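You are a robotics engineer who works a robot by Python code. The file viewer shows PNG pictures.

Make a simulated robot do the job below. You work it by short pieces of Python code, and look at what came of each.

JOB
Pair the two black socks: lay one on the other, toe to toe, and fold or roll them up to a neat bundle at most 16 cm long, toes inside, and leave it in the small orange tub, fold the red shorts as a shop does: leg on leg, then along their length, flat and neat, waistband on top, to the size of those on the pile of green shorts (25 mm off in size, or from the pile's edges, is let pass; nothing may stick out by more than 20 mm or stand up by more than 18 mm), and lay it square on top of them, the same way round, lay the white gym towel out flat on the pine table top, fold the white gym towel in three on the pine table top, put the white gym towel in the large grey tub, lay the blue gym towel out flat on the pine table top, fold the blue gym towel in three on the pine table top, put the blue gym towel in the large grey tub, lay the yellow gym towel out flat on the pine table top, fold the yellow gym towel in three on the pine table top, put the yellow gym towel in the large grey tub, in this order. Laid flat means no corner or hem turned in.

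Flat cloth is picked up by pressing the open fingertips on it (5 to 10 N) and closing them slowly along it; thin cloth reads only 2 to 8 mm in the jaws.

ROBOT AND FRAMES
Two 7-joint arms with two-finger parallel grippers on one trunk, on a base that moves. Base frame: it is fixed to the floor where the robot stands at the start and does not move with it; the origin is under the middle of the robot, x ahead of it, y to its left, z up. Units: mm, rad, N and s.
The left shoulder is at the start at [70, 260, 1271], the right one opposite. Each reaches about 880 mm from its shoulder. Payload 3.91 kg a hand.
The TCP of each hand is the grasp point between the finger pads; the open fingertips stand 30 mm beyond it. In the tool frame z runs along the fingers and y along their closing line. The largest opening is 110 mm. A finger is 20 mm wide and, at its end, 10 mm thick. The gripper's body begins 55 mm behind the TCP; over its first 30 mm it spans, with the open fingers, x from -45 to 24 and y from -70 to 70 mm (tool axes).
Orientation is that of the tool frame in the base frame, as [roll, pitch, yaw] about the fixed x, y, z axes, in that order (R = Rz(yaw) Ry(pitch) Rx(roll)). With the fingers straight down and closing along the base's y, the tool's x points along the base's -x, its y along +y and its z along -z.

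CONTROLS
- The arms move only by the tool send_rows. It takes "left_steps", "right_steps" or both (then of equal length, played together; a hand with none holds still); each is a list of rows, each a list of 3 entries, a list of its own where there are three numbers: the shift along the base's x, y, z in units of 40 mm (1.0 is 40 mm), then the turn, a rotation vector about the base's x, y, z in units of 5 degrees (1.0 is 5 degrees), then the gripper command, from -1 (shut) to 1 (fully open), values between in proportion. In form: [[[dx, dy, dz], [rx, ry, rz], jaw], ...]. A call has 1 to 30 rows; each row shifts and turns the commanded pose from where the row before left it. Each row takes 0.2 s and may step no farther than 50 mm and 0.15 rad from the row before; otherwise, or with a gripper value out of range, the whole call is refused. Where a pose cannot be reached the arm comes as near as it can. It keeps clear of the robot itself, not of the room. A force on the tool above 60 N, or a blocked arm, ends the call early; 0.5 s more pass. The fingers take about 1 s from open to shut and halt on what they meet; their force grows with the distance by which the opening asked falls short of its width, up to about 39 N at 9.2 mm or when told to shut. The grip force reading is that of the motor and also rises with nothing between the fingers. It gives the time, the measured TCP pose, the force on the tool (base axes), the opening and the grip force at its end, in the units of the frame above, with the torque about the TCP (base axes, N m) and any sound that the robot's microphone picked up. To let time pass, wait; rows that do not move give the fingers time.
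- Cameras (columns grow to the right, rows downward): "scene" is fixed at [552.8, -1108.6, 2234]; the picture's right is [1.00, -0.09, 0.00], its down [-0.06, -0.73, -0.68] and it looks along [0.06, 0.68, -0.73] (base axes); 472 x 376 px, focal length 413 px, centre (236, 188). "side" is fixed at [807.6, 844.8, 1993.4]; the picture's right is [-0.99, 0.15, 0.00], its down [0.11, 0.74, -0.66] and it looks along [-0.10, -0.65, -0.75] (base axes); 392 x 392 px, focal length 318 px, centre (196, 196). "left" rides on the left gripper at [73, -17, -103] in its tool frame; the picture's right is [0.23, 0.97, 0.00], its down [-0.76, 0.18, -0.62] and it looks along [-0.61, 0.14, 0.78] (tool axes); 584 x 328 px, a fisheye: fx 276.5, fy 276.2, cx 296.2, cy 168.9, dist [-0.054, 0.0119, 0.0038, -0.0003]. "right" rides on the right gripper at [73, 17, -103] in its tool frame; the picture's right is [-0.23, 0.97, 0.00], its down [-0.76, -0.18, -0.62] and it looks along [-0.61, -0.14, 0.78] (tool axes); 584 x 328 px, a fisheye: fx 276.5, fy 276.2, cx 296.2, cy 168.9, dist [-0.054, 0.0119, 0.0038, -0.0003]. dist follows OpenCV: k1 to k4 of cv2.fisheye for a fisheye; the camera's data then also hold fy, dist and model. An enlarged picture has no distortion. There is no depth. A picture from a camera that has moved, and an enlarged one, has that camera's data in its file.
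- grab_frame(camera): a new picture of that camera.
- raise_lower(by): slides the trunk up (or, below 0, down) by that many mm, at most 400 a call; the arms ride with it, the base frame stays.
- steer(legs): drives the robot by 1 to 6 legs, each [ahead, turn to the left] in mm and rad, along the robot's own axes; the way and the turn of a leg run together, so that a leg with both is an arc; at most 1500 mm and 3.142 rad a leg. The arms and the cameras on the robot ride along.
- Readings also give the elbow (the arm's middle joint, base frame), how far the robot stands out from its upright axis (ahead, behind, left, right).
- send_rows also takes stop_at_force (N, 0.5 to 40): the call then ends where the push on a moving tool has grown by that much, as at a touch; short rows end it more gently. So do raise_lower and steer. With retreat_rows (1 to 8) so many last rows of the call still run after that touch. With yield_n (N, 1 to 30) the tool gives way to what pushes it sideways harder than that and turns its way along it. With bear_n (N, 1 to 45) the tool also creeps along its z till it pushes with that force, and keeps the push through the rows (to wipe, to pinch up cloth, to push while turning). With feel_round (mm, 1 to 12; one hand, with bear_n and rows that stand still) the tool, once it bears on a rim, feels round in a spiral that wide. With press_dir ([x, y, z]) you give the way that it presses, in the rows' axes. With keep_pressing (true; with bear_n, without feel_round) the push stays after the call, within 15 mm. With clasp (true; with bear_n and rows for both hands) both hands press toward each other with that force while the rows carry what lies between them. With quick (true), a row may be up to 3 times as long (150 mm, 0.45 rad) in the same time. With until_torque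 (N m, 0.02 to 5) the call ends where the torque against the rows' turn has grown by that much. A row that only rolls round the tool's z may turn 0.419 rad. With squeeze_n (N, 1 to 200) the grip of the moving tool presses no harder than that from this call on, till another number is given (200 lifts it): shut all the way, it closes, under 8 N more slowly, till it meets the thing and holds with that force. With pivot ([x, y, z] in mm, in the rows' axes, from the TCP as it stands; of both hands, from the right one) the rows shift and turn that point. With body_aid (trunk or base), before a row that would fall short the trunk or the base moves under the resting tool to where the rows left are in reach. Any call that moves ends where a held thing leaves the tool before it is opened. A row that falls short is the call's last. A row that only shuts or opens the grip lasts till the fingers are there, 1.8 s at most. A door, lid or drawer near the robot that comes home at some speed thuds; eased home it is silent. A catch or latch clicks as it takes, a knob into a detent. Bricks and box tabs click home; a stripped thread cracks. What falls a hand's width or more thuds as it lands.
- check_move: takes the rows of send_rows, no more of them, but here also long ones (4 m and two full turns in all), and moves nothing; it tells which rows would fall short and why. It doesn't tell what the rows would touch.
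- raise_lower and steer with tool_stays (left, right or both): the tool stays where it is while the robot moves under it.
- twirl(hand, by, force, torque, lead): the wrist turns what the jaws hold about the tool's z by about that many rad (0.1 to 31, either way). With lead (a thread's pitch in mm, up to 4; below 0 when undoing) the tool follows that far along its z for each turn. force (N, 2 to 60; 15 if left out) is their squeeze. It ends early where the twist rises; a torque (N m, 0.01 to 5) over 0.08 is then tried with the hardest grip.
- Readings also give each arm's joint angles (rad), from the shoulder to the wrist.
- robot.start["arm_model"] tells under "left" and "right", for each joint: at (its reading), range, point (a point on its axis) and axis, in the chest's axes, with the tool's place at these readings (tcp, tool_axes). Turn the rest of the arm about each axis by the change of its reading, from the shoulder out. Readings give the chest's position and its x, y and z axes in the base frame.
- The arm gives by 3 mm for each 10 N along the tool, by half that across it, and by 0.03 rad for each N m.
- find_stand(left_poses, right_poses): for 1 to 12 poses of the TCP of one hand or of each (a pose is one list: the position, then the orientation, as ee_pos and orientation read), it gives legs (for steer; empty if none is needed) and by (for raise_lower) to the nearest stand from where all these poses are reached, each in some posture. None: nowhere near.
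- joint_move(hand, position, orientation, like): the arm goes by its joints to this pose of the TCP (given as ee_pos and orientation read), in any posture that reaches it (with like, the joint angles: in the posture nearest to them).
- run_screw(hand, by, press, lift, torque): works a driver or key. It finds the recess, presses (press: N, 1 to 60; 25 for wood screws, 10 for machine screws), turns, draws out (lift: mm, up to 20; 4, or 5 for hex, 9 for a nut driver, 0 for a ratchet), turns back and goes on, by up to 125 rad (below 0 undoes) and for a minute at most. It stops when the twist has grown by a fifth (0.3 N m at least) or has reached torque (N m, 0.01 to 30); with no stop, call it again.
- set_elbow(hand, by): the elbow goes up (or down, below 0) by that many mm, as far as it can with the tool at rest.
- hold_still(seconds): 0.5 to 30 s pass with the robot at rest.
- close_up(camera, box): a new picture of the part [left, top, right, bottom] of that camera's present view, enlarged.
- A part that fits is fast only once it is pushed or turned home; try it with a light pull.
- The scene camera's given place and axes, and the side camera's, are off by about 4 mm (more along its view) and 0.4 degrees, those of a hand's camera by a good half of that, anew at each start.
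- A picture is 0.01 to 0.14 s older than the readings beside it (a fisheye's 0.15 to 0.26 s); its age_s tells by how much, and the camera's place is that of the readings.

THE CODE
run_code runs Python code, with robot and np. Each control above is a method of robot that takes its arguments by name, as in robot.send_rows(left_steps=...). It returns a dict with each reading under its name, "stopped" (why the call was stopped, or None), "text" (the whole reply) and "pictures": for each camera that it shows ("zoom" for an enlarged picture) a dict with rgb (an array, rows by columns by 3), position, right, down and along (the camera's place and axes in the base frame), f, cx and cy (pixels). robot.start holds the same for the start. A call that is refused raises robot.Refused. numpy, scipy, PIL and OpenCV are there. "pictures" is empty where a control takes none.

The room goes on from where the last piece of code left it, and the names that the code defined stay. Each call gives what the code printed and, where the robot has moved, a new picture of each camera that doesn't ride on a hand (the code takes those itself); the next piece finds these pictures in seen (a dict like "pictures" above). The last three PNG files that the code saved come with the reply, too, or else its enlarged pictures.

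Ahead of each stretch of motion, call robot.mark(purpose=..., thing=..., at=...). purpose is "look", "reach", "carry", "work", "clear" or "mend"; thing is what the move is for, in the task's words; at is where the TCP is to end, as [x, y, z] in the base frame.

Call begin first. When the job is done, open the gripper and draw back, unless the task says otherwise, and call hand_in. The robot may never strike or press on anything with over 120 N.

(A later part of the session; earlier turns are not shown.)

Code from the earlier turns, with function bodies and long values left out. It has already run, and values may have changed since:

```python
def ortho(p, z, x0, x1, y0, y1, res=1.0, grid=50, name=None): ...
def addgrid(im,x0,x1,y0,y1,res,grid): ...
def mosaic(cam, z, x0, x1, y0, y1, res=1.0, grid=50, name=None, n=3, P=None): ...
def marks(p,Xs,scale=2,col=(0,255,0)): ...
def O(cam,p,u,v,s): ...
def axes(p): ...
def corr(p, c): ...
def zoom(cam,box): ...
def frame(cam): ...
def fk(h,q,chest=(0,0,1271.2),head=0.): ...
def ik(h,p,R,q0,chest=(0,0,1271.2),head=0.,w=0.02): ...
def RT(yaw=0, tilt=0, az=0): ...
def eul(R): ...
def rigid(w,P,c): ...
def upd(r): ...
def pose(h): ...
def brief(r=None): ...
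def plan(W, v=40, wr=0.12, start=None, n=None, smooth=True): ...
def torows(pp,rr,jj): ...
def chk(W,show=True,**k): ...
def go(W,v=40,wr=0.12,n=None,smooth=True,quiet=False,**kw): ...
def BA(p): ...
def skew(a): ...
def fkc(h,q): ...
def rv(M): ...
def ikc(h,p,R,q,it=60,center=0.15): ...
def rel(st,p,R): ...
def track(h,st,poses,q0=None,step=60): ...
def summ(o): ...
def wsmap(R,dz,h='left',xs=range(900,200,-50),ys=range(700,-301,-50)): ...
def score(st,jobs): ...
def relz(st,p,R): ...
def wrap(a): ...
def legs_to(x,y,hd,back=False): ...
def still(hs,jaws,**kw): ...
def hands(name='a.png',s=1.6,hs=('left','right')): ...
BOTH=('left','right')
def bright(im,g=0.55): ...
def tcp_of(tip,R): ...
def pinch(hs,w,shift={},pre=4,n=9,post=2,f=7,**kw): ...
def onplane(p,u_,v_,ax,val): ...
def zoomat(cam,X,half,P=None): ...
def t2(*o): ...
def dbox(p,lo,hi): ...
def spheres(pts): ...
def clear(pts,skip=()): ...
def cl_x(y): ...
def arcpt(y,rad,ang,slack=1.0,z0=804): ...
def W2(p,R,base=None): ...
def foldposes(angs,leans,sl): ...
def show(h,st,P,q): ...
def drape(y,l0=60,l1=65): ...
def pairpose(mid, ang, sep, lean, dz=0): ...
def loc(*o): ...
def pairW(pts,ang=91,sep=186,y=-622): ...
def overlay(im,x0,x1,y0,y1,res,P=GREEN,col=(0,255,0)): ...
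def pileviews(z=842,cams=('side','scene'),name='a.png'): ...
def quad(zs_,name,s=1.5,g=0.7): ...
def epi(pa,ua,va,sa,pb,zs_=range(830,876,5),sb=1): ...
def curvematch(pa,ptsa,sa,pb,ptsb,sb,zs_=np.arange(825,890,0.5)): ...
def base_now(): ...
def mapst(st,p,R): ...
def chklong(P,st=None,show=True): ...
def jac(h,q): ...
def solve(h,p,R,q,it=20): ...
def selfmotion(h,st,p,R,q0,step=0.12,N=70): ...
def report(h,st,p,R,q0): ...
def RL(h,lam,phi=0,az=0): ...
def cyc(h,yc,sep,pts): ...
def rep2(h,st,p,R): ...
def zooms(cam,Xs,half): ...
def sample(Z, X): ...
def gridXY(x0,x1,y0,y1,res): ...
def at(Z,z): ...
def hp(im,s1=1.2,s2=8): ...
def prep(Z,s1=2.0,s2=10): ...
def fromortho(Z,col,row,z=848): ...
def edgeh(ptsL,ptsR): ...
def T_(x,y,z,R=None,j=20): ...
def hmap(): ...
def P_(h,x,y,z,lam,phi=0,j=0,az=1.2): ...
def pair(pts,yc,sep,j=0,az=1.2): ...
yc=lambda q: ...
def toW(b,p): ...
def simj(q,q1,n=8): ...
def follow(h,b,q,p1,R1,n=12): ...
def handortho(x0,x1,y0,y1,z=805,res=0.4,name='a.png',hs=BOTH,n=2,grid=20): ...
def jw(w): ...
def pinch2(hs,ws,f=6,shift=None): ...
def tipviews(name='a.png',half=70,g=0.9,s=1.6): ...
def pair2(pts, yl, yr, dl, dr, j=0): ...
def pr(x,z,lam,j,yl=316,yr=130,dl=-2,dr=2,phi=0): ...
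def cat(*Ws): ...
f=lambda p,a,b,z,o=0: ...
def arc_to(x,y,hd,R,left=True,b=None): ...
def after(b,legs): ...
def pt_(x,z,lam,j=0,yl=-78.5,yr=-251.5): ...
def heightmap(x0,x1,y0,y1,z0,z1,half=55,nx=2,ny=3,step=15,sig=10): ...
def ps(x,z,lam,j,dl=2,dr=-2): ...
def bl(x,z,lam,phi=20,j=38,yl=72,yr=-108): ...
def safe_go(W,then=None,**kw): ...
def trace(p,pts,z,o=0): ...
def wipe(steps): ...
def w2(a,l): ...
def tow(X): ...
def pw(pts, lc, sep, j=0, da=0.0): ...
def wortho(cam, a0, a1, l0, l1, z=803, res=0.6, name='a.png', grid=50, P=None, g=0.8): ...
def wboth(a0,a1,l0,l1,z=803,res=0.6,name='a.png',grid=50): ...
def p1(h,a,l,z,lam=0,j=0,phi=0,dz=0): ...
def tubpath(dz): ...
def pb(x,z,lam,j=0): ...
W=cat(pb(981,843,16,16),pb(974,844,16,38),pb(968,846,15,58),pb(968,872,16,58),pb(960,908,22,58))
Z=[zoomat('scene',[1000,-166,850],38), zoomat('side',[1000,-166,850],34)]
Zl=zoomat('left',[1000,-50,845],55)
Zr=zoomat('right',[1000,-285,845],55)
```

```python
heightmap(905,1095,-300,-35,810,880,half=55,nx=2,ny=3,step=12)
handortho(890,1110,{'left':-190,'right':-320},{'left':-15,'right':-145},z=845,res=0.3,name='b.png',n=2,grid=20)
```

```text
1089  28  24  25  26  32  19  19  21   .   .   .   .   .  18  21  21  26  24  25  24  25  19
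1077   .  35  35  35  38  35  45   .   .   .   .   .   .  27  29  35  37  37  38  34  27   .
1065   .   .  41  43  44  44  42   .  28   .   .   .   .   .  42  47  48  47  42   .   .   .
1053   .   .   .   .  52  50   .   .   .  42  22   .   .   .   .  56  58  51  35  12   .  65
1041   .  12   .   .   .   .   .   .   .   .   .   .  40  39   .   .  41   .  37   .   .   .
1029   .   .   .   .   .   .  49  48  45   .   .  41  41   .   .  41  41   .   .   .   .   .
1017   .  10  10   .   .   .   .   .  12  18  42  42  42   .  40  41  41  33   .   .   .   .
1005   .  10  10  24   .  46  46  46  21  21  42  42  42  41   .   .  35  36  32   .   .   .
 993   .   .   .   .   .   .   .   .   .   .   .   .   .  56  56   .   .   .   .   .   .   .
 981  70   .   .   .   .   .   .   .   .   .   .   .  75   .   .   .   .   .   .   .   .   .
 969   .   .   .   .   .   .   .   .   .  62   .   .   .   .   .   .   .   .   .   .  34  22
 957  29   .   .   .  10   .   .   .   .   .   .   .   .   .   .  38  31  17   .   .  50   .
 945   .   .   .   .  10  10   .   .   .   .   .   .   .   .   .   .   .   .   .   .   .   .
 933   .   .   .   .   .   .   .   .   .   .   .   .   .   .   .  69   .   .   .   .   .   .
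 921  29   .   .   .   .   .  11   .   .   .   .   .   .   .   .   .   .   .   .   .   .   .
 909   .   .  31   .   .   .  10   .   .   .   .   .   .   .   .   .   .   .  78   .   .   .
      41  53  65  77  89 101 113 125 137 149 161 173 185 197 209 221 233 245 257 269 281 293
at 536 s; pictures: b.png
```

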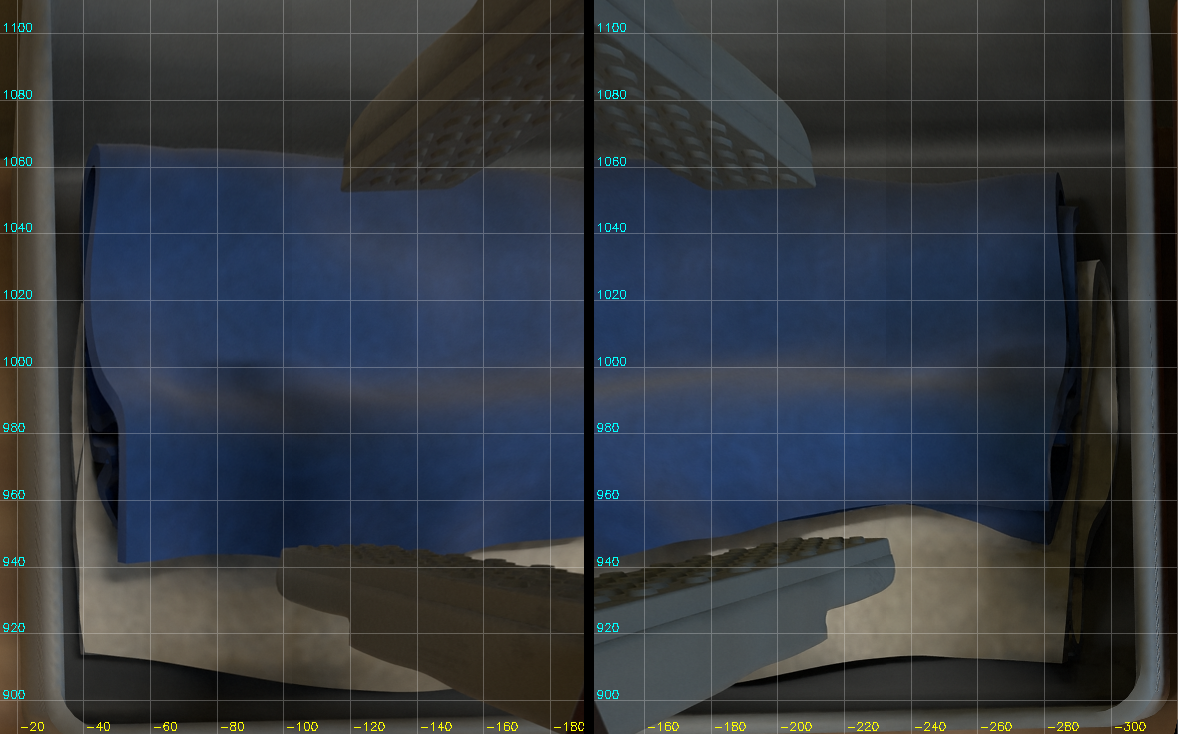

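```python
A=[zoomat('left',[965,-50,845],32), zoomat('side',[965,-55,850],8)]
print(quad(A,'a.png',1.6,0.4))
B=[zoomat('right',[965,-280,845],32), zoomat('scene',[965,-275,850],8)]
print(quad(B,'b.png',1.6,0.4))
print(A[0]['position'],B[0]['position'])
```

```text
[0, 934]
[0, 934]
[ 891.49920708   -6.79637011 1022.67793222] [ 898.14176897 -324.60863241 1025.52059797]
at 536 s; pictures: a.png, b.png
```

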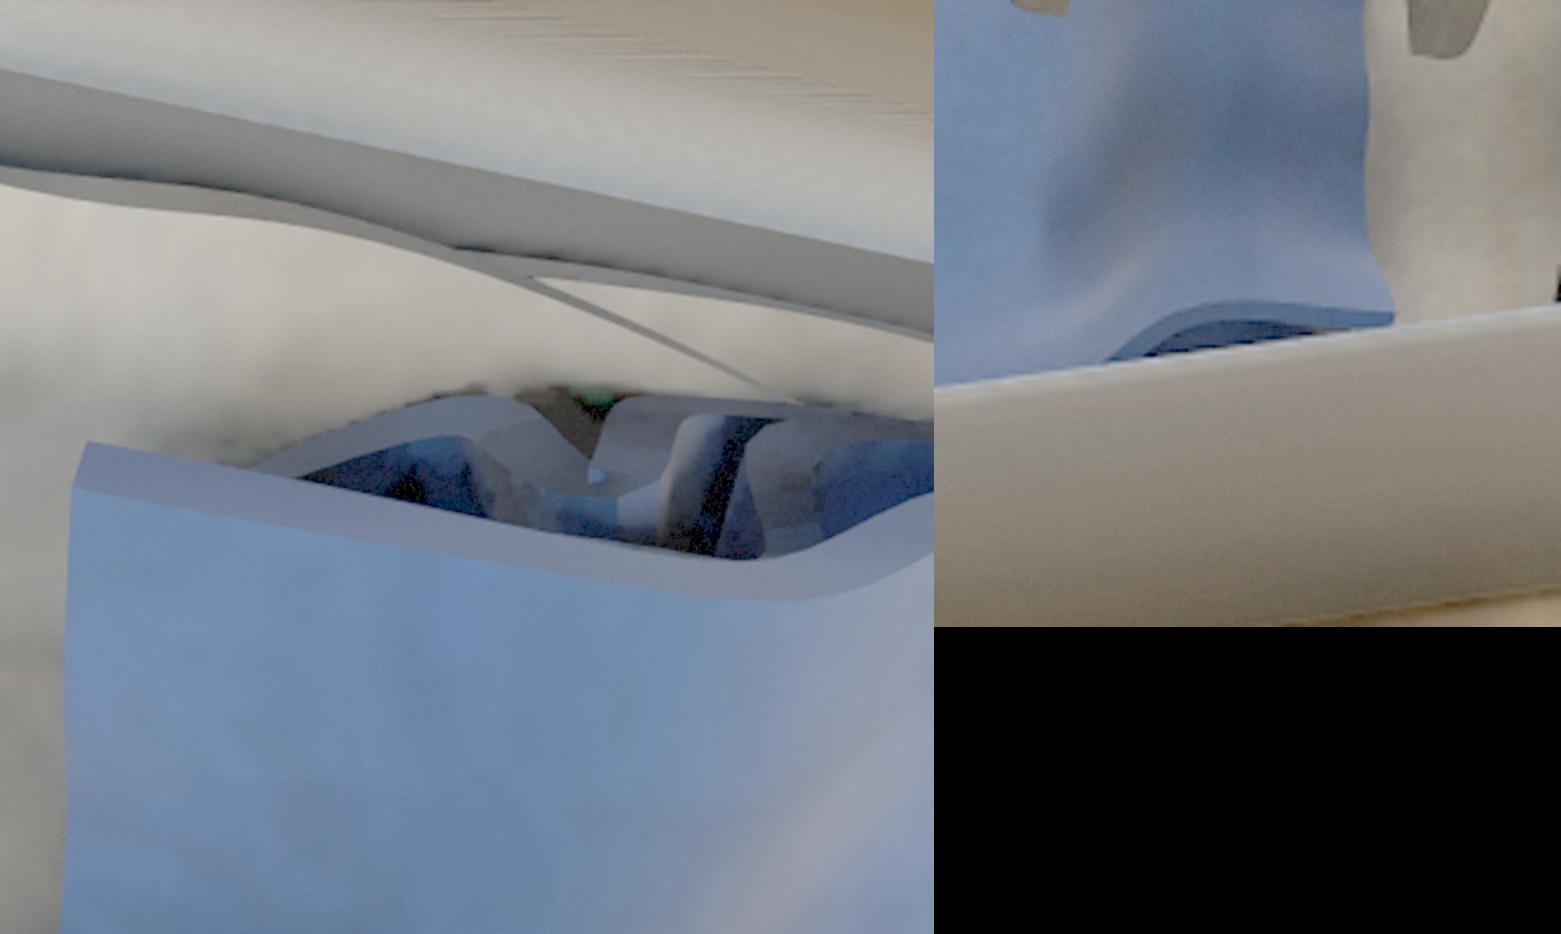

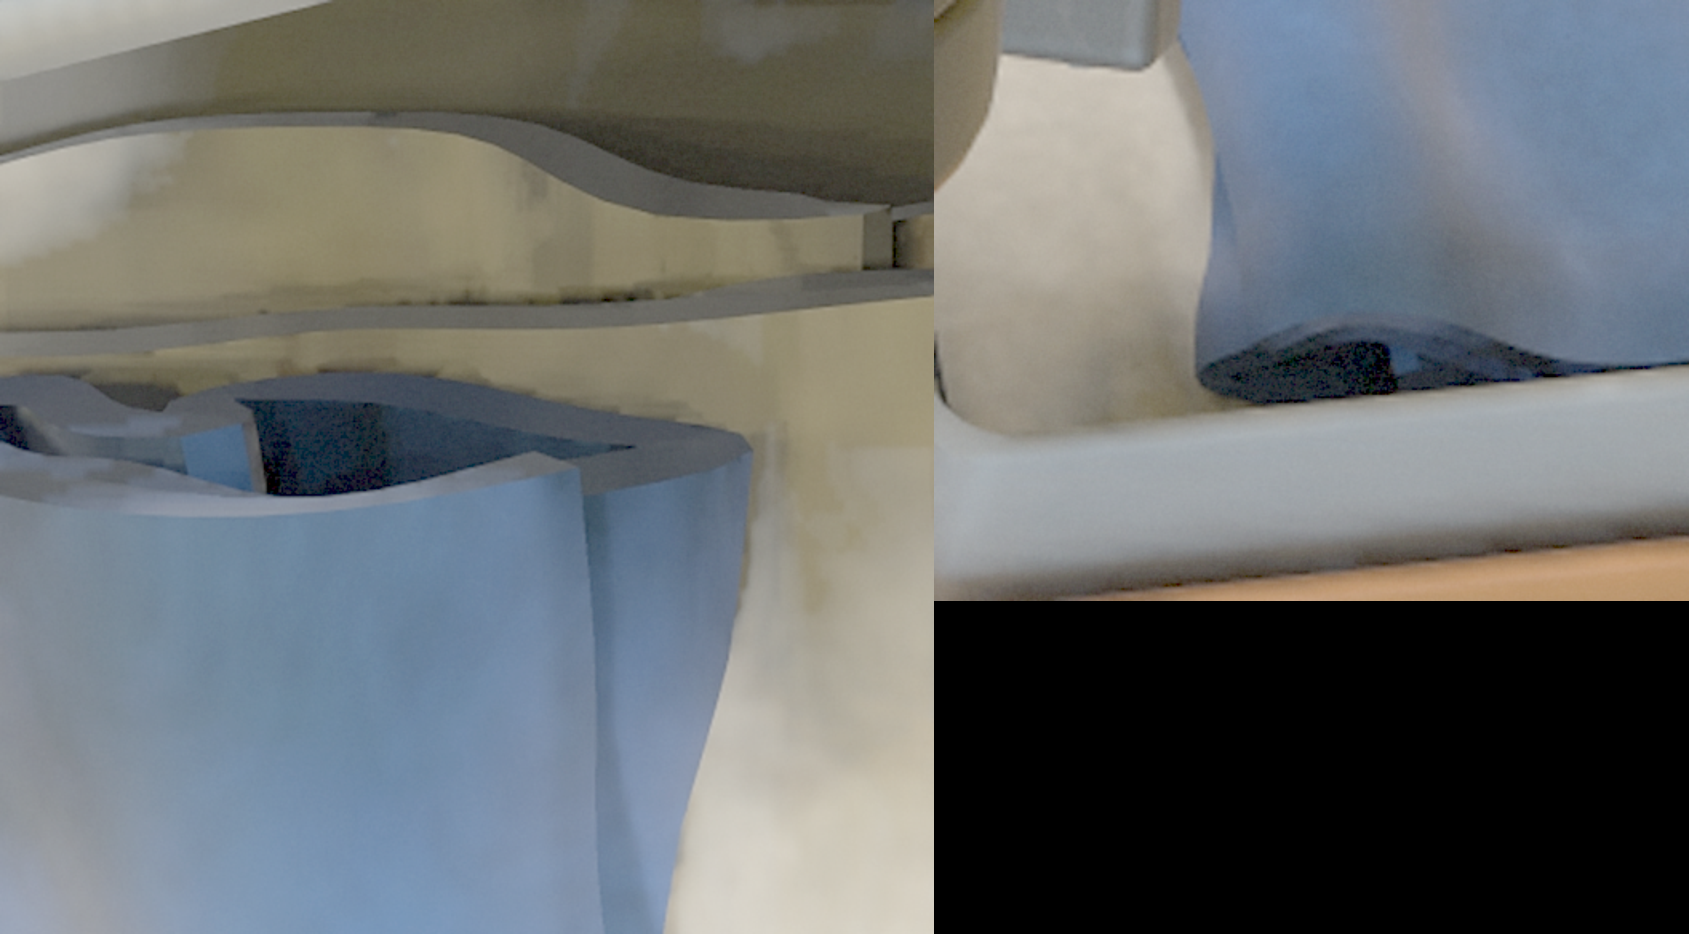

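```python
print('L flap corner',t2((A[0],73,490,1.6),(A[1],1393-934,312,1.6)))
print('L ridge top',t2((A[0],790,600,1.6),(A[1],1225-934,302,1.6)))
print('R crease',t2((B[0],752,452,1.6),(B[1],1197-934,378,1.6)))
print('R flap corner',t2((B[0],580,468,1.6),(B[1],1245-934,345,1.6)))
print('R ridge top',t2((B[0],200,516,1.6),(B[1],1385-934,314,1.6)))
for zz in (820,826,832): print('L loop bottom',zz,onplane(A[0],470/1.6,394/1.6,2,zz).round(0),onplane(A[0],250/1.6,466/1.6,2,zz+8).round(0),'R',onplane(B[0],350/1.6,372/1.6,2,zz).round(0))
```

```text
L flap corner (array([940., -52., 850.]), array([0., 0.]))
L ridge top (array([968., -43., 873.]), array([3.2, 3.2]))
R crease (array([ 949., -279.,  837.]), array([0.1, 0.1]))
R flap corner (array([ 953., -284.,  853.]), array([0.8, 0.8]))
R ridge top (array([ 972., -286.,  864.]), array([0.4, 0.4]))
L loop bottom 820 [973. -49. 820.] [957. -54. 828.] R [ 980. -283.  820.]
L loop bottom 826 [971. -48. 826.] [955. -53. 834.] R [ 977. -284.  826.]
L loop bottom 832 [968. -47. 832.] [953. -51. 840.] R [ 975. -286.  832.]
at 536 s; pictures: none, as the robot has not moved
```

```python
def nf(h,xn,y,zn,w,lam):
    l=np.radians(lam); return P_(h,xn+w/2*np.cos(l),y,zn+w/2*np.sin(l),lam,0,w)
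def nfp(xl,xr,zn,w,lam,yl=-88,yr=-245): return {'left':[nf('left',xl,yl,zn,w,lam)],'right':[nf('right',xr,yr,zn,w,lam)]}
robot.mark(purpose="mend",thing="blue gym towel",at=[982,-166,866])
W=cat(nfp(935,944,872,70,17),nfp(936,946,846,70,16),nfp(968,974,846,46,16),nfp(968,974,832,46,16))
r=safe_go(W,n=[2,3,5,3],smooth=False)
tipviews('a.png',100,s=1.5,g=0.5)
Z=[zoomat('scene',[1000,-166,850],38), zoomat('side',[1000,-166,850],34)]
quad(Z,'b.png',1.7,0.7)
```

```text
t 539.4 stopped: None | base [342.0, -96.1, -0.019] chest z 1248.5
  left [982.1, -88.5, 867.4] [164.2   0.   91.3] F [-0.5, -0.2, 1.8] w 46.3 gf 0.1 elb [788.0, 89.0, 1214.0] q [ 1.52 -0.1  -2.04  1.   -1.05 -0.06  1.21]
  right [987.5, -245.5, 867.5] [-164.     0.   -88.9] F [-0.6, 0.0, 0.9] w 46.3 gf 0.1 elb [782.0, -410.1, 1227.0] q [ 1.55  0.18 -2.06  1.24 -0.96 -0.1   1.05]
  >> left joints allow a turn about the tool's z of: [4.538, -4.712] | right joints allow a turn about the tool's z of: [2.269, -4.363] | stops so far: 2
  off: {'left': [0.3, -0.3, 0.2], 'right': [-0.3, -0.3, 0.3]} 13 rows
at 539 s; pictures: scene, side, a.png, b.png
```

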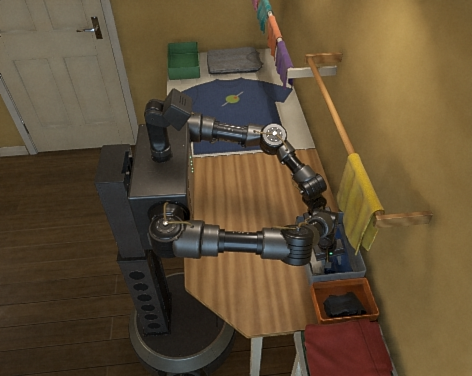

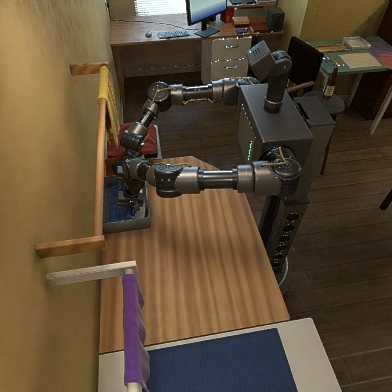

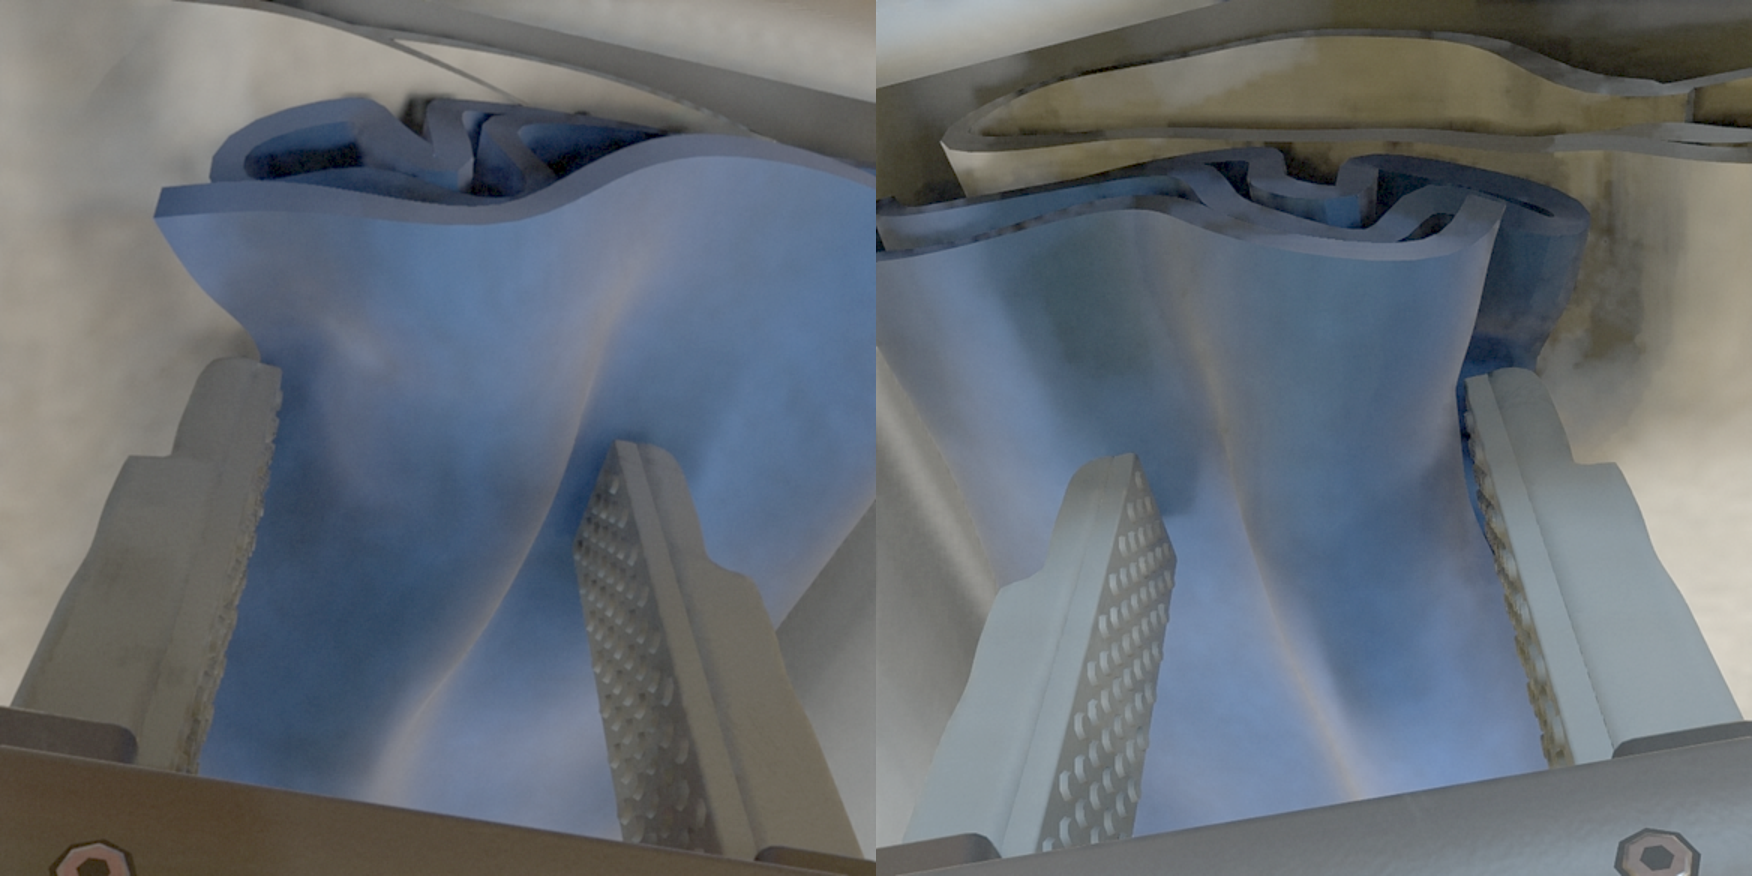

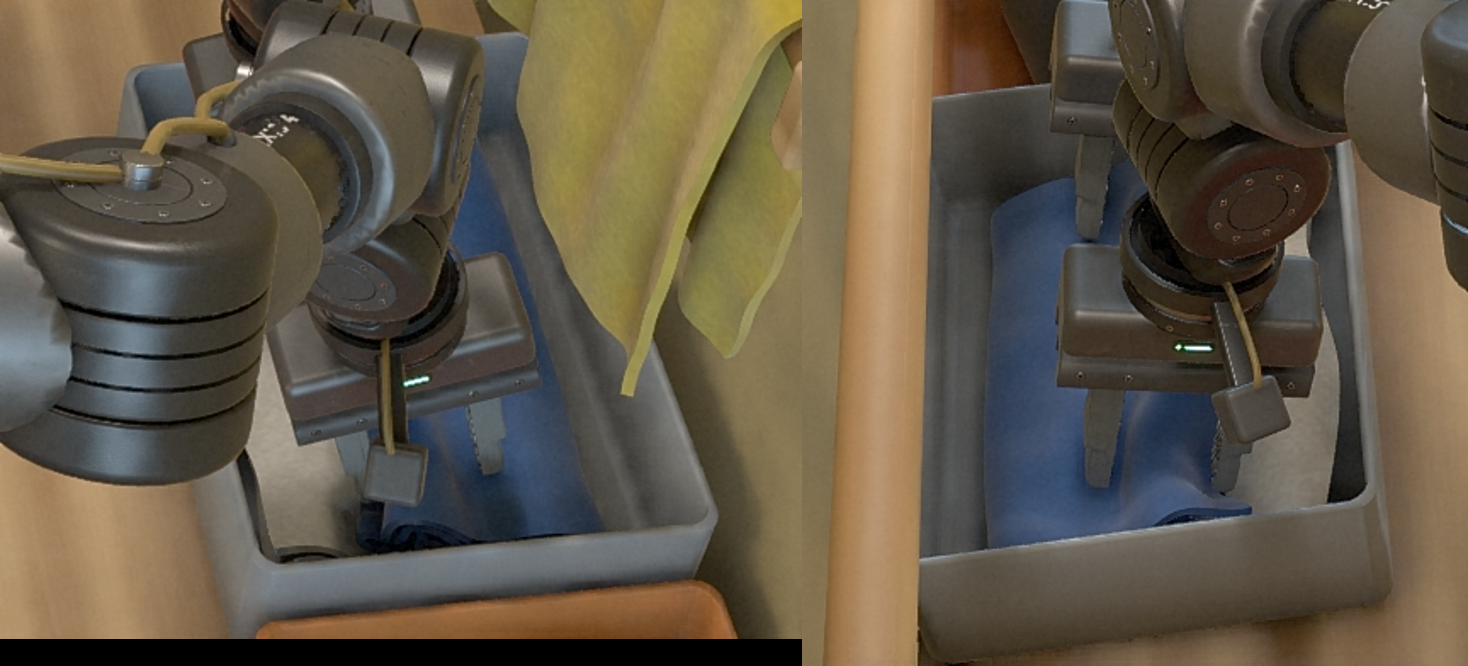

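```python
robot.mark(purpose="mend",thing="blue gym towel",at=[955,-166,915])
def nf2(xl,xr,zl,zr,w,lam): return {'left':[nf('left',xl,-88,zl,w,lam)],'right':[nf('right',xr,-245,zr,w,lam)]}
W=cat(nf2(967,973,831.5,830,46,16),nf2(933,935,832,830.5,68,14),nf2(934,936,850,850,68,14),nf2(936,938,885,885,62,18))
r=safe_go(W,n=[1,7,2,2],smooth=False)
hands('a.png',1.7)
Z=[zoomat('scene',[1000,-166,850],38), zoomat('side',[1000,-166,850],34)]
quad(Z,'c.png',1.7,0.7)
handortho(890,1110,{'left':-190,'right':-320},{'left':-15,'right':-145},z=843,res=0.3,name='b.png',n=2,grid=20)
```

```text
t 542.3 stopped: None | base [342.0, -96.1, -0.019] chest z 1248.6
  left [955.4, -87.8, 923.1] [161.8   0.2  91.3] F [0.5, 0.6, 0.7] w 62.1 gf 0.1 elb [794.0, 115.0, 1261.0] q [ 1.64 -0.03 -1.98  1.3  -1.13 -0.14  1.39]
  right [958.6, -244.6, 922.7] [-162.1    0.   -88.7] F [-0.4, 0.1, 0.4] w 61.9 gf 0.1 elb [777.0, -436.0, 1270.0] q [ 1.66  0.26 -2.02  1.5  -1.04 -0.17  1.2 ]
  >> left joints allow a turn about the tool's z of: [4.712, -1.745] | right joints allow a turn about the tool's z of: [1.92, -4.363] | stops so far: 2
  off: {'left': [-0.8, 0.4, -0.0], 'right': [0.4, 0.6, -0.4]} 12 rows
at 542 s; pictures: scene, side, a.png, c.png, b.png
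```

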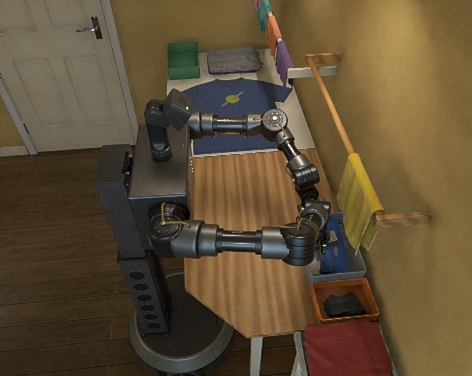

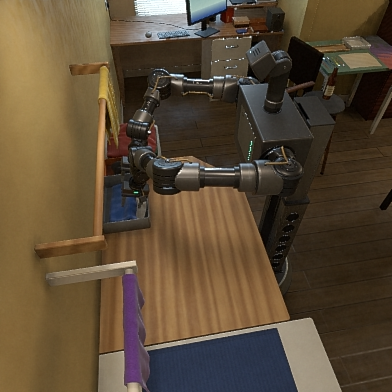

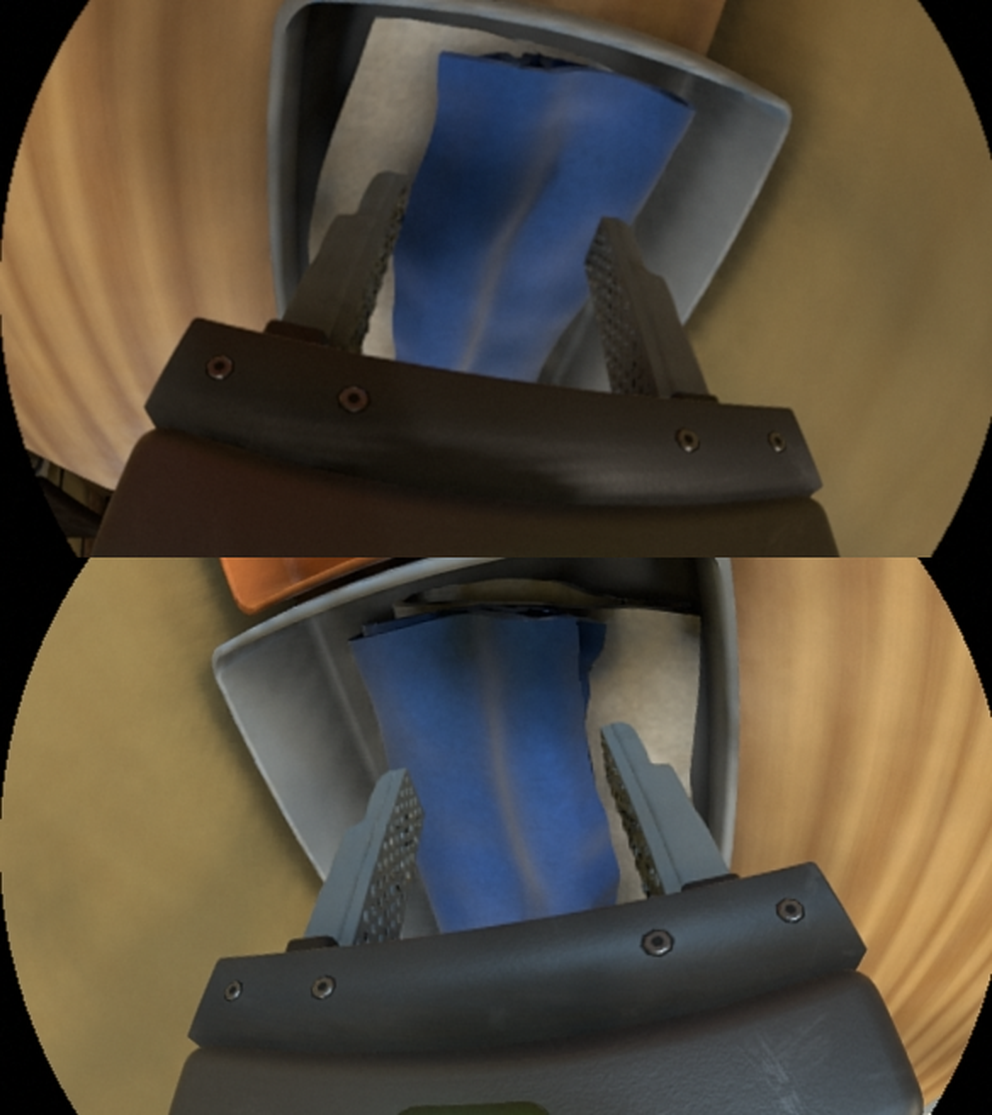

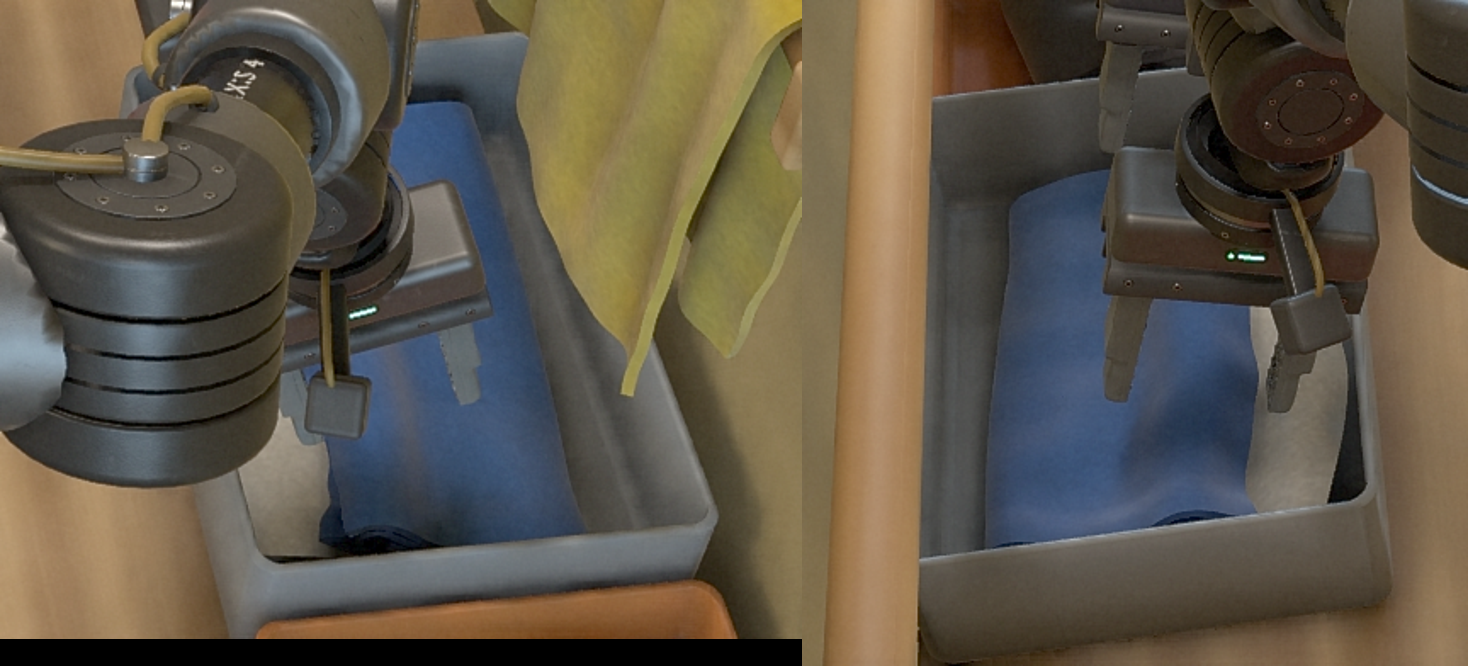

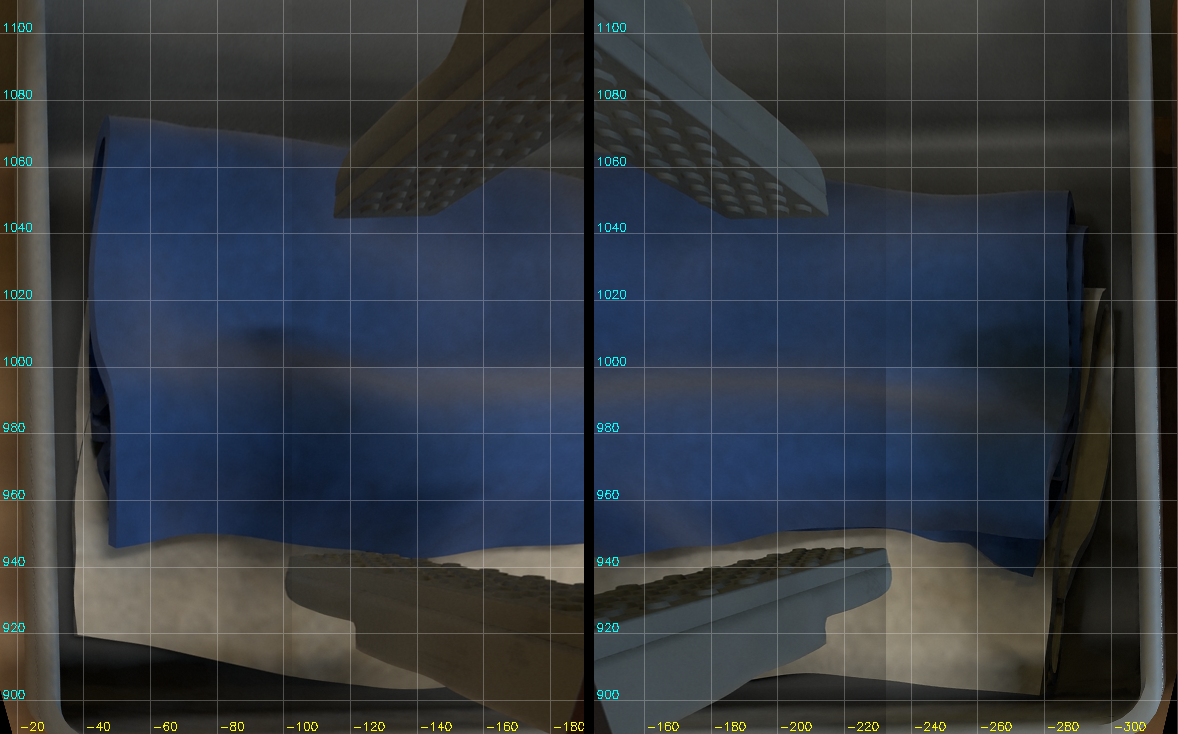

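```python
robot.mark(purpose="mend",thing="blue gym towel",at=[976,-166,869])
def tb(xl,xr,z,lam,j,yl=-82,yr=-249,az=1.2): return {'left':[P_('left',xl,yl,z,lam,0,j,az)],'right':[P_('right',xr,yr,z,lam,0,j,az)]}
W=cat(tb(984,978,872,15,44),tb(987,980,839,14,42),tb(987,980,839,14,30),tb(987,980,839,14,20))
r=safe_go(W,n=[2,4,2,2],smooth=False,quiet=True)
still(BOTH,[0])
tipviews('a.png',100,s=1.5,g=0.5)
```

```text
t 561.0 stopped: None | base [342.0, -96.1, -0.019] chest z 1248.6
  left [979.8, -82.4, 868.4] [166.2   0.   90.9] F [-0.4, -1.2, 2.1] w 10.7 gf 37.1 elb [789.0, 92.0, 1216.0] q [ 1.52 -0.09 -2.04  1.   -1.05 -0.02  1.19]
  right [972.6, -249.1, 868.9] [-1.66e+02 -1.00e-01 -8.87e+01] F [-0.6, 1.3, 1.7] w 11.2 gf 38.2 elb [781.0, -418.0, 1229.0] q [ 1.56  0.21 -2.04  1.29 -0.99 -0.1   1.07]
  >> left joints allow a turn about the tool's z of: [4.538, -4.887] | right joints allow a turn about the tool's z of: [2.269, -4.363] | stops so far: 2
at 561 s; pictures: scene, side, a.png
```

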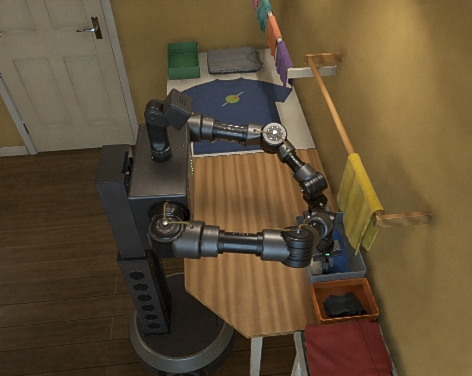

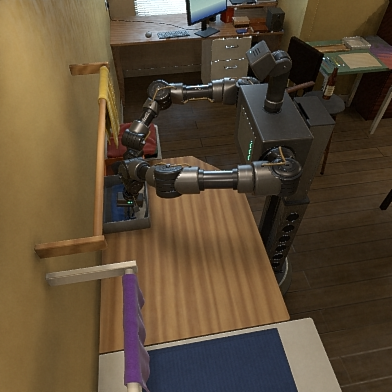

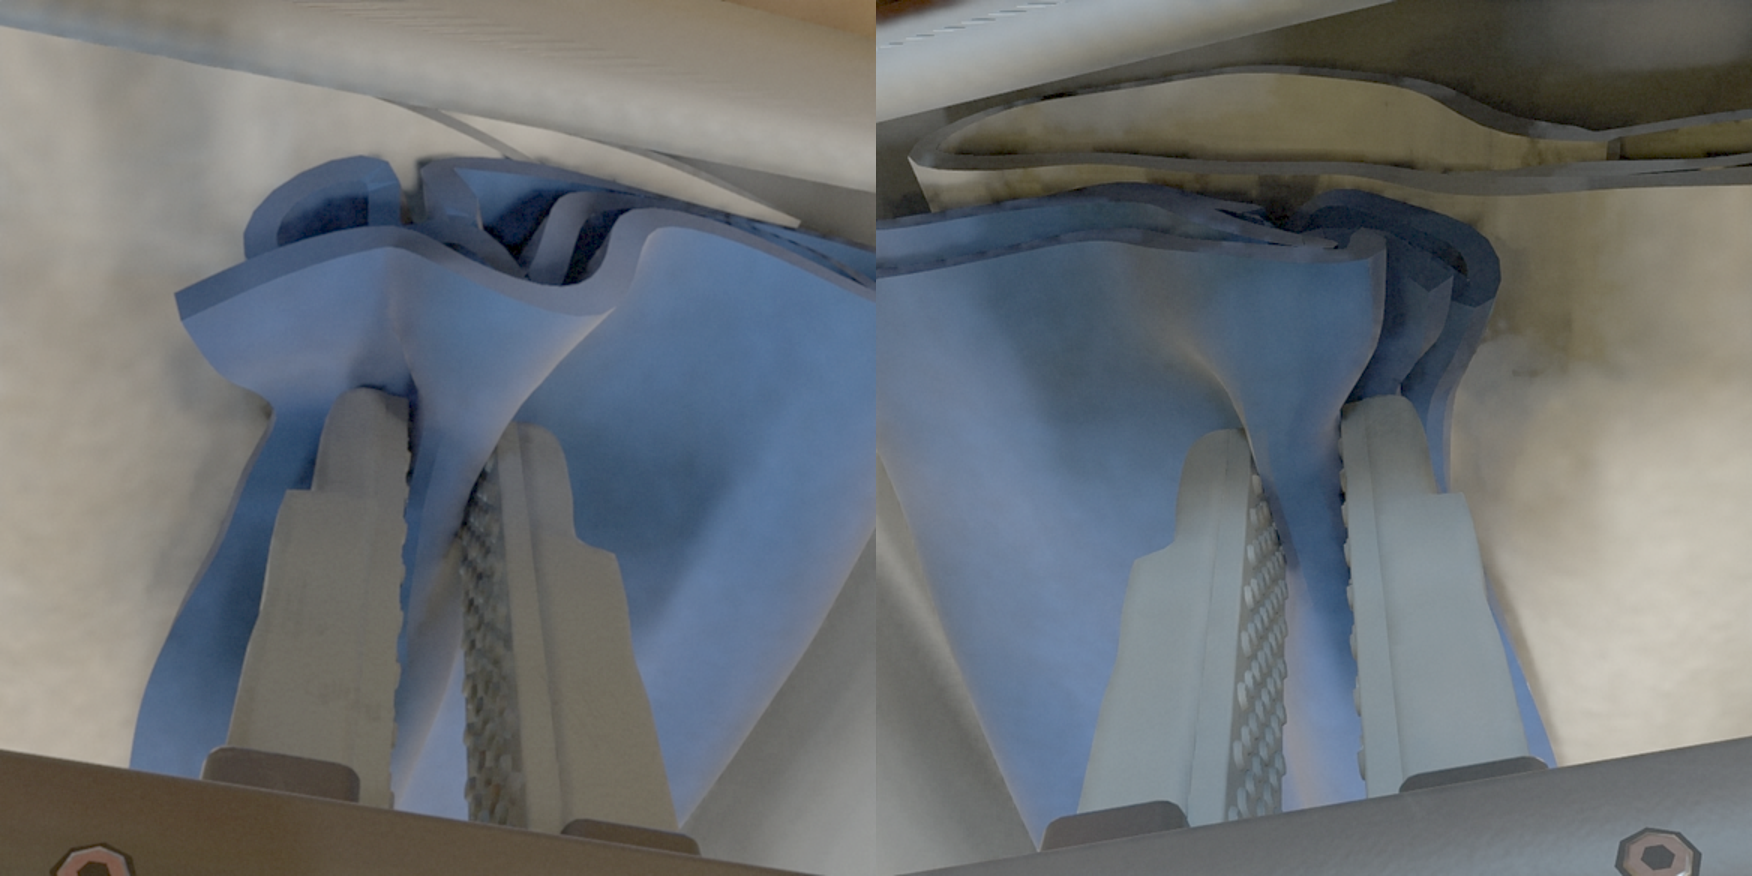

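```python
robot.mark(purpose="mend",thing="blue gym towel",at=[911,-166,965])
W=cat(tb(994,987,862,16,0),tb(1003,997,905,22,0),tb(992,988,945,24,0),tb(950,948,946,16,0),tb(917,917,936,9,0))
r=safe_go(W,v=[12,16,18,20,14],squeeze_n=38)
hands('a.png',1.7)
Z=[zoomat('scene',[960,-166,870],38), zoomat('side',[960,-166,870],34)]
quad(Z,'c.png',1.9,0.6)
```

```text
t 564.1 stopped: None | base [342.1, -96.1, -0.019] chest z 1248.4
  left [912.1, -82.4, 965.1] [170.7  -0.2  91.3] F [0.0, -0.2, 0.1] w 10.1 gf 35.2 elb [791.0, 125.0, 1302.0] q [ 1.74  0.   -1.96  1.43 -1.2   0.06  1.48]
  right [912.7, -249.1, 964.9] [-170.9    0.   -88.7] F [-0.4, 0.9, 0.4] w 10.7 gf 39.1 elb [771.0, -450.0, 1301.0] q [ 1.74  0.3  -1.95  1.62 -1.19 -0.    1.28]
  >> left joints allow a turn about the tool's z of: [4.712, -1.571] | right joints allow a turn about the tool's z of: [1.745, -4.538] | stops so far: 2
  off: {'left': [-0.2, -0.3, -0.5], 'right': [0.4, -0.0, -0.7]} 13 rows
at 566 s; pictures: scene, side, a.png, c.png
```

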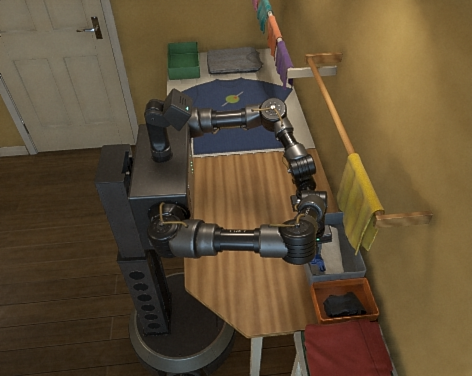

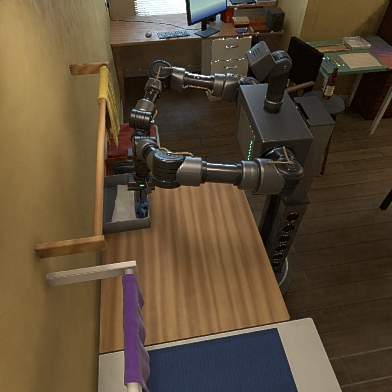

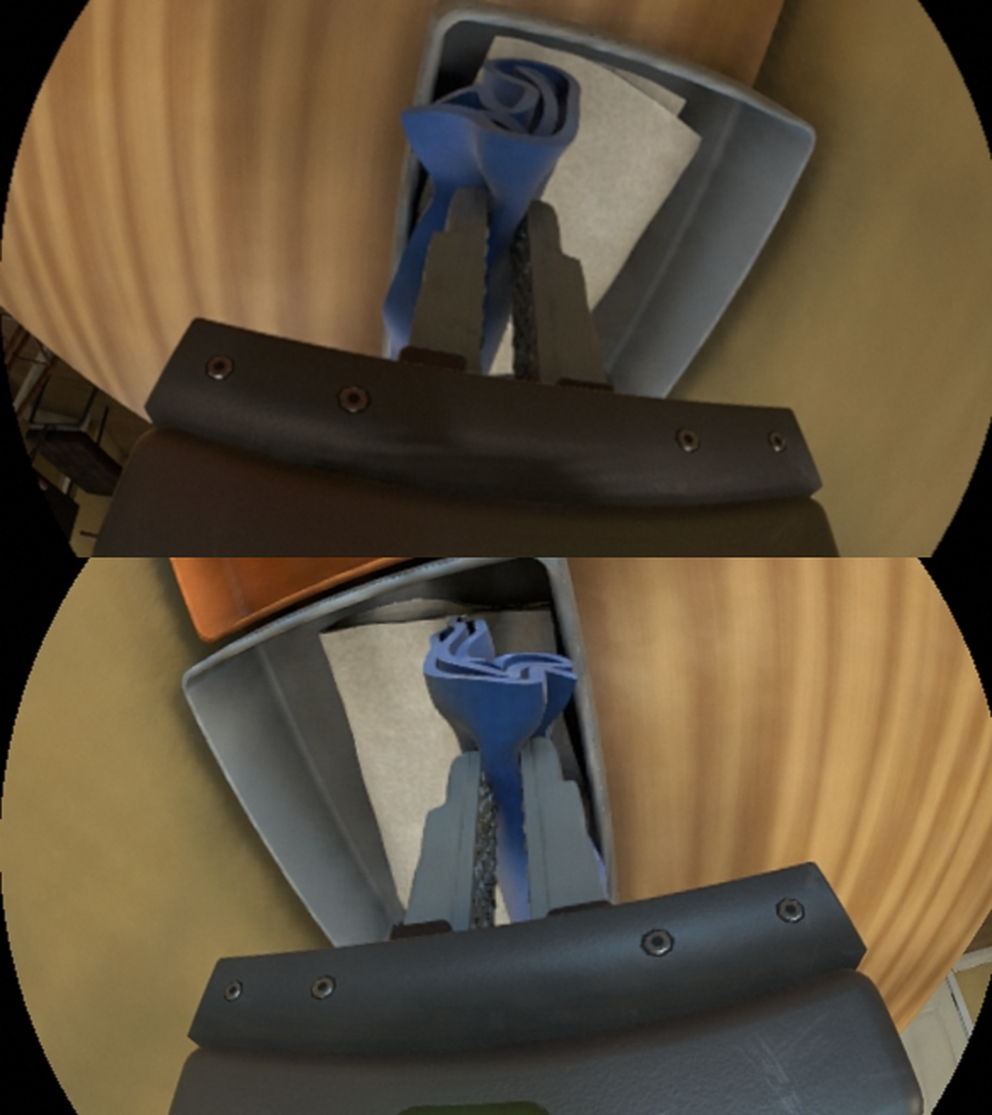

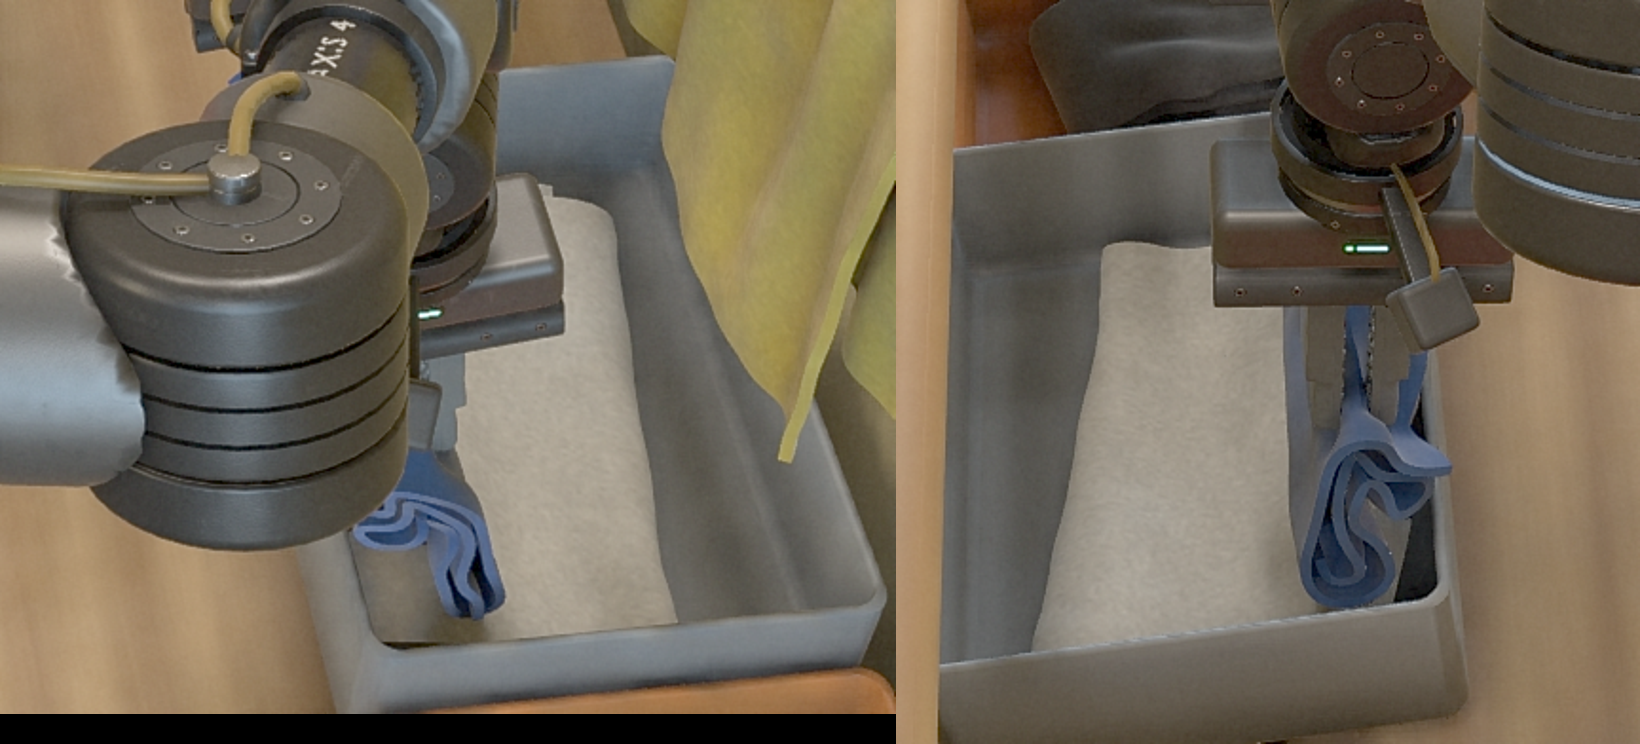

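```python
PL=frame('left'); PR=frame('right')
print('L bottom',t2((Z[1],1345-896,606,1.9),(PL,520,60,1.7)), onplane(Z[1],(1345-896)/1.9,606/1.9,1,-44).round(0))
print('R bottom',t2((Z[0],478,618,1.9),(PR,466,618-557.6,1.7)), onplane(Z[0],478/1.9,618/1.9,1,-288).round(0))
for zz in (825,):
    print('white far L',onplane(PL,700/1.7,137/1.7,2,zz).round(0),'near L',onplane(PL,495/1.7,38/1.7,2,zz).round(0),'far R',onplane(PR,320/1.7,(633-557.6)/1.7,2,zz).round(0),'near R',onplane(PR,549/1.7,(610-557.6)/1.7,2,zz).round(0))
```

```text
L bottom (array([931., -45., 856.]), array([2.1, 2.1])) [933. -44. 859.]
R bottom (array([ 944., -286.,  857.]), array([3.1, 3.1])) [ 946. -288.  861.]
white far L [1060.  -64.  825.] near L [921. -41. 825.] far R [1037. -295.  825.] near R [ 906. -277.  825.]
at 566 s; pictures: none, as the robot has not moved
```

```python
robot.mark(purpose="mend",thing="blue gym towel",at=[982,-166,882])
W=cat(tb(916,906,915,2,0),tb(923,916,901,2,0),tb(944,940,894,4,0),tb(963,960,879,8,0),tb(980,978,863,11,0),tb(990,988,854,13,0))
r=safe_go(W,v=[10,8,9,10,10,8])
tipviews('a.png',110,s=1.5,g=0.5)
Z=[zoomat('scene',[980,-166,850],38), zoomat('side',[980,-166,850],34)]
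quad(Z,'c.png',1.9,0.6)
```

```text
t 569.7 stopped: None | base [342.0, -96.1, -0.019] chest z 1244.8
  left [983.6, -82.0, 883.8] [167.6   0.3  91.1] F [-0.1, -1.3, 1.1] w 9.9 gf 34.2 elb [790.0, 88.0, 1232.0] q [ 1.58 -0.1  -2.09  1.   -1.04  0.08  1.22]
  right [980.7, -249.1, 883.4] [-167.2    0.   -89.1] F [-1.0, 1.7, 1.7] w 10.4 gf 38.7 elb [782.0, -412.0, 1240.0] q [ 1.6   0.19 -2.06  1.26 -1.01 -0.03  1.07]
  >> left joints allow a turn about the tool's z of: [4.538, -2.269] | right joints allow a turn about the tool's z of: [2.269, -4.363] | stops so far: 2
  off: {'left': [0.3, 0.1, 0.6], 'right': [-0.6, 0.0, 0.2]} 17 rows
at 570 s; pictures: scene, side, a.png, c.png
```

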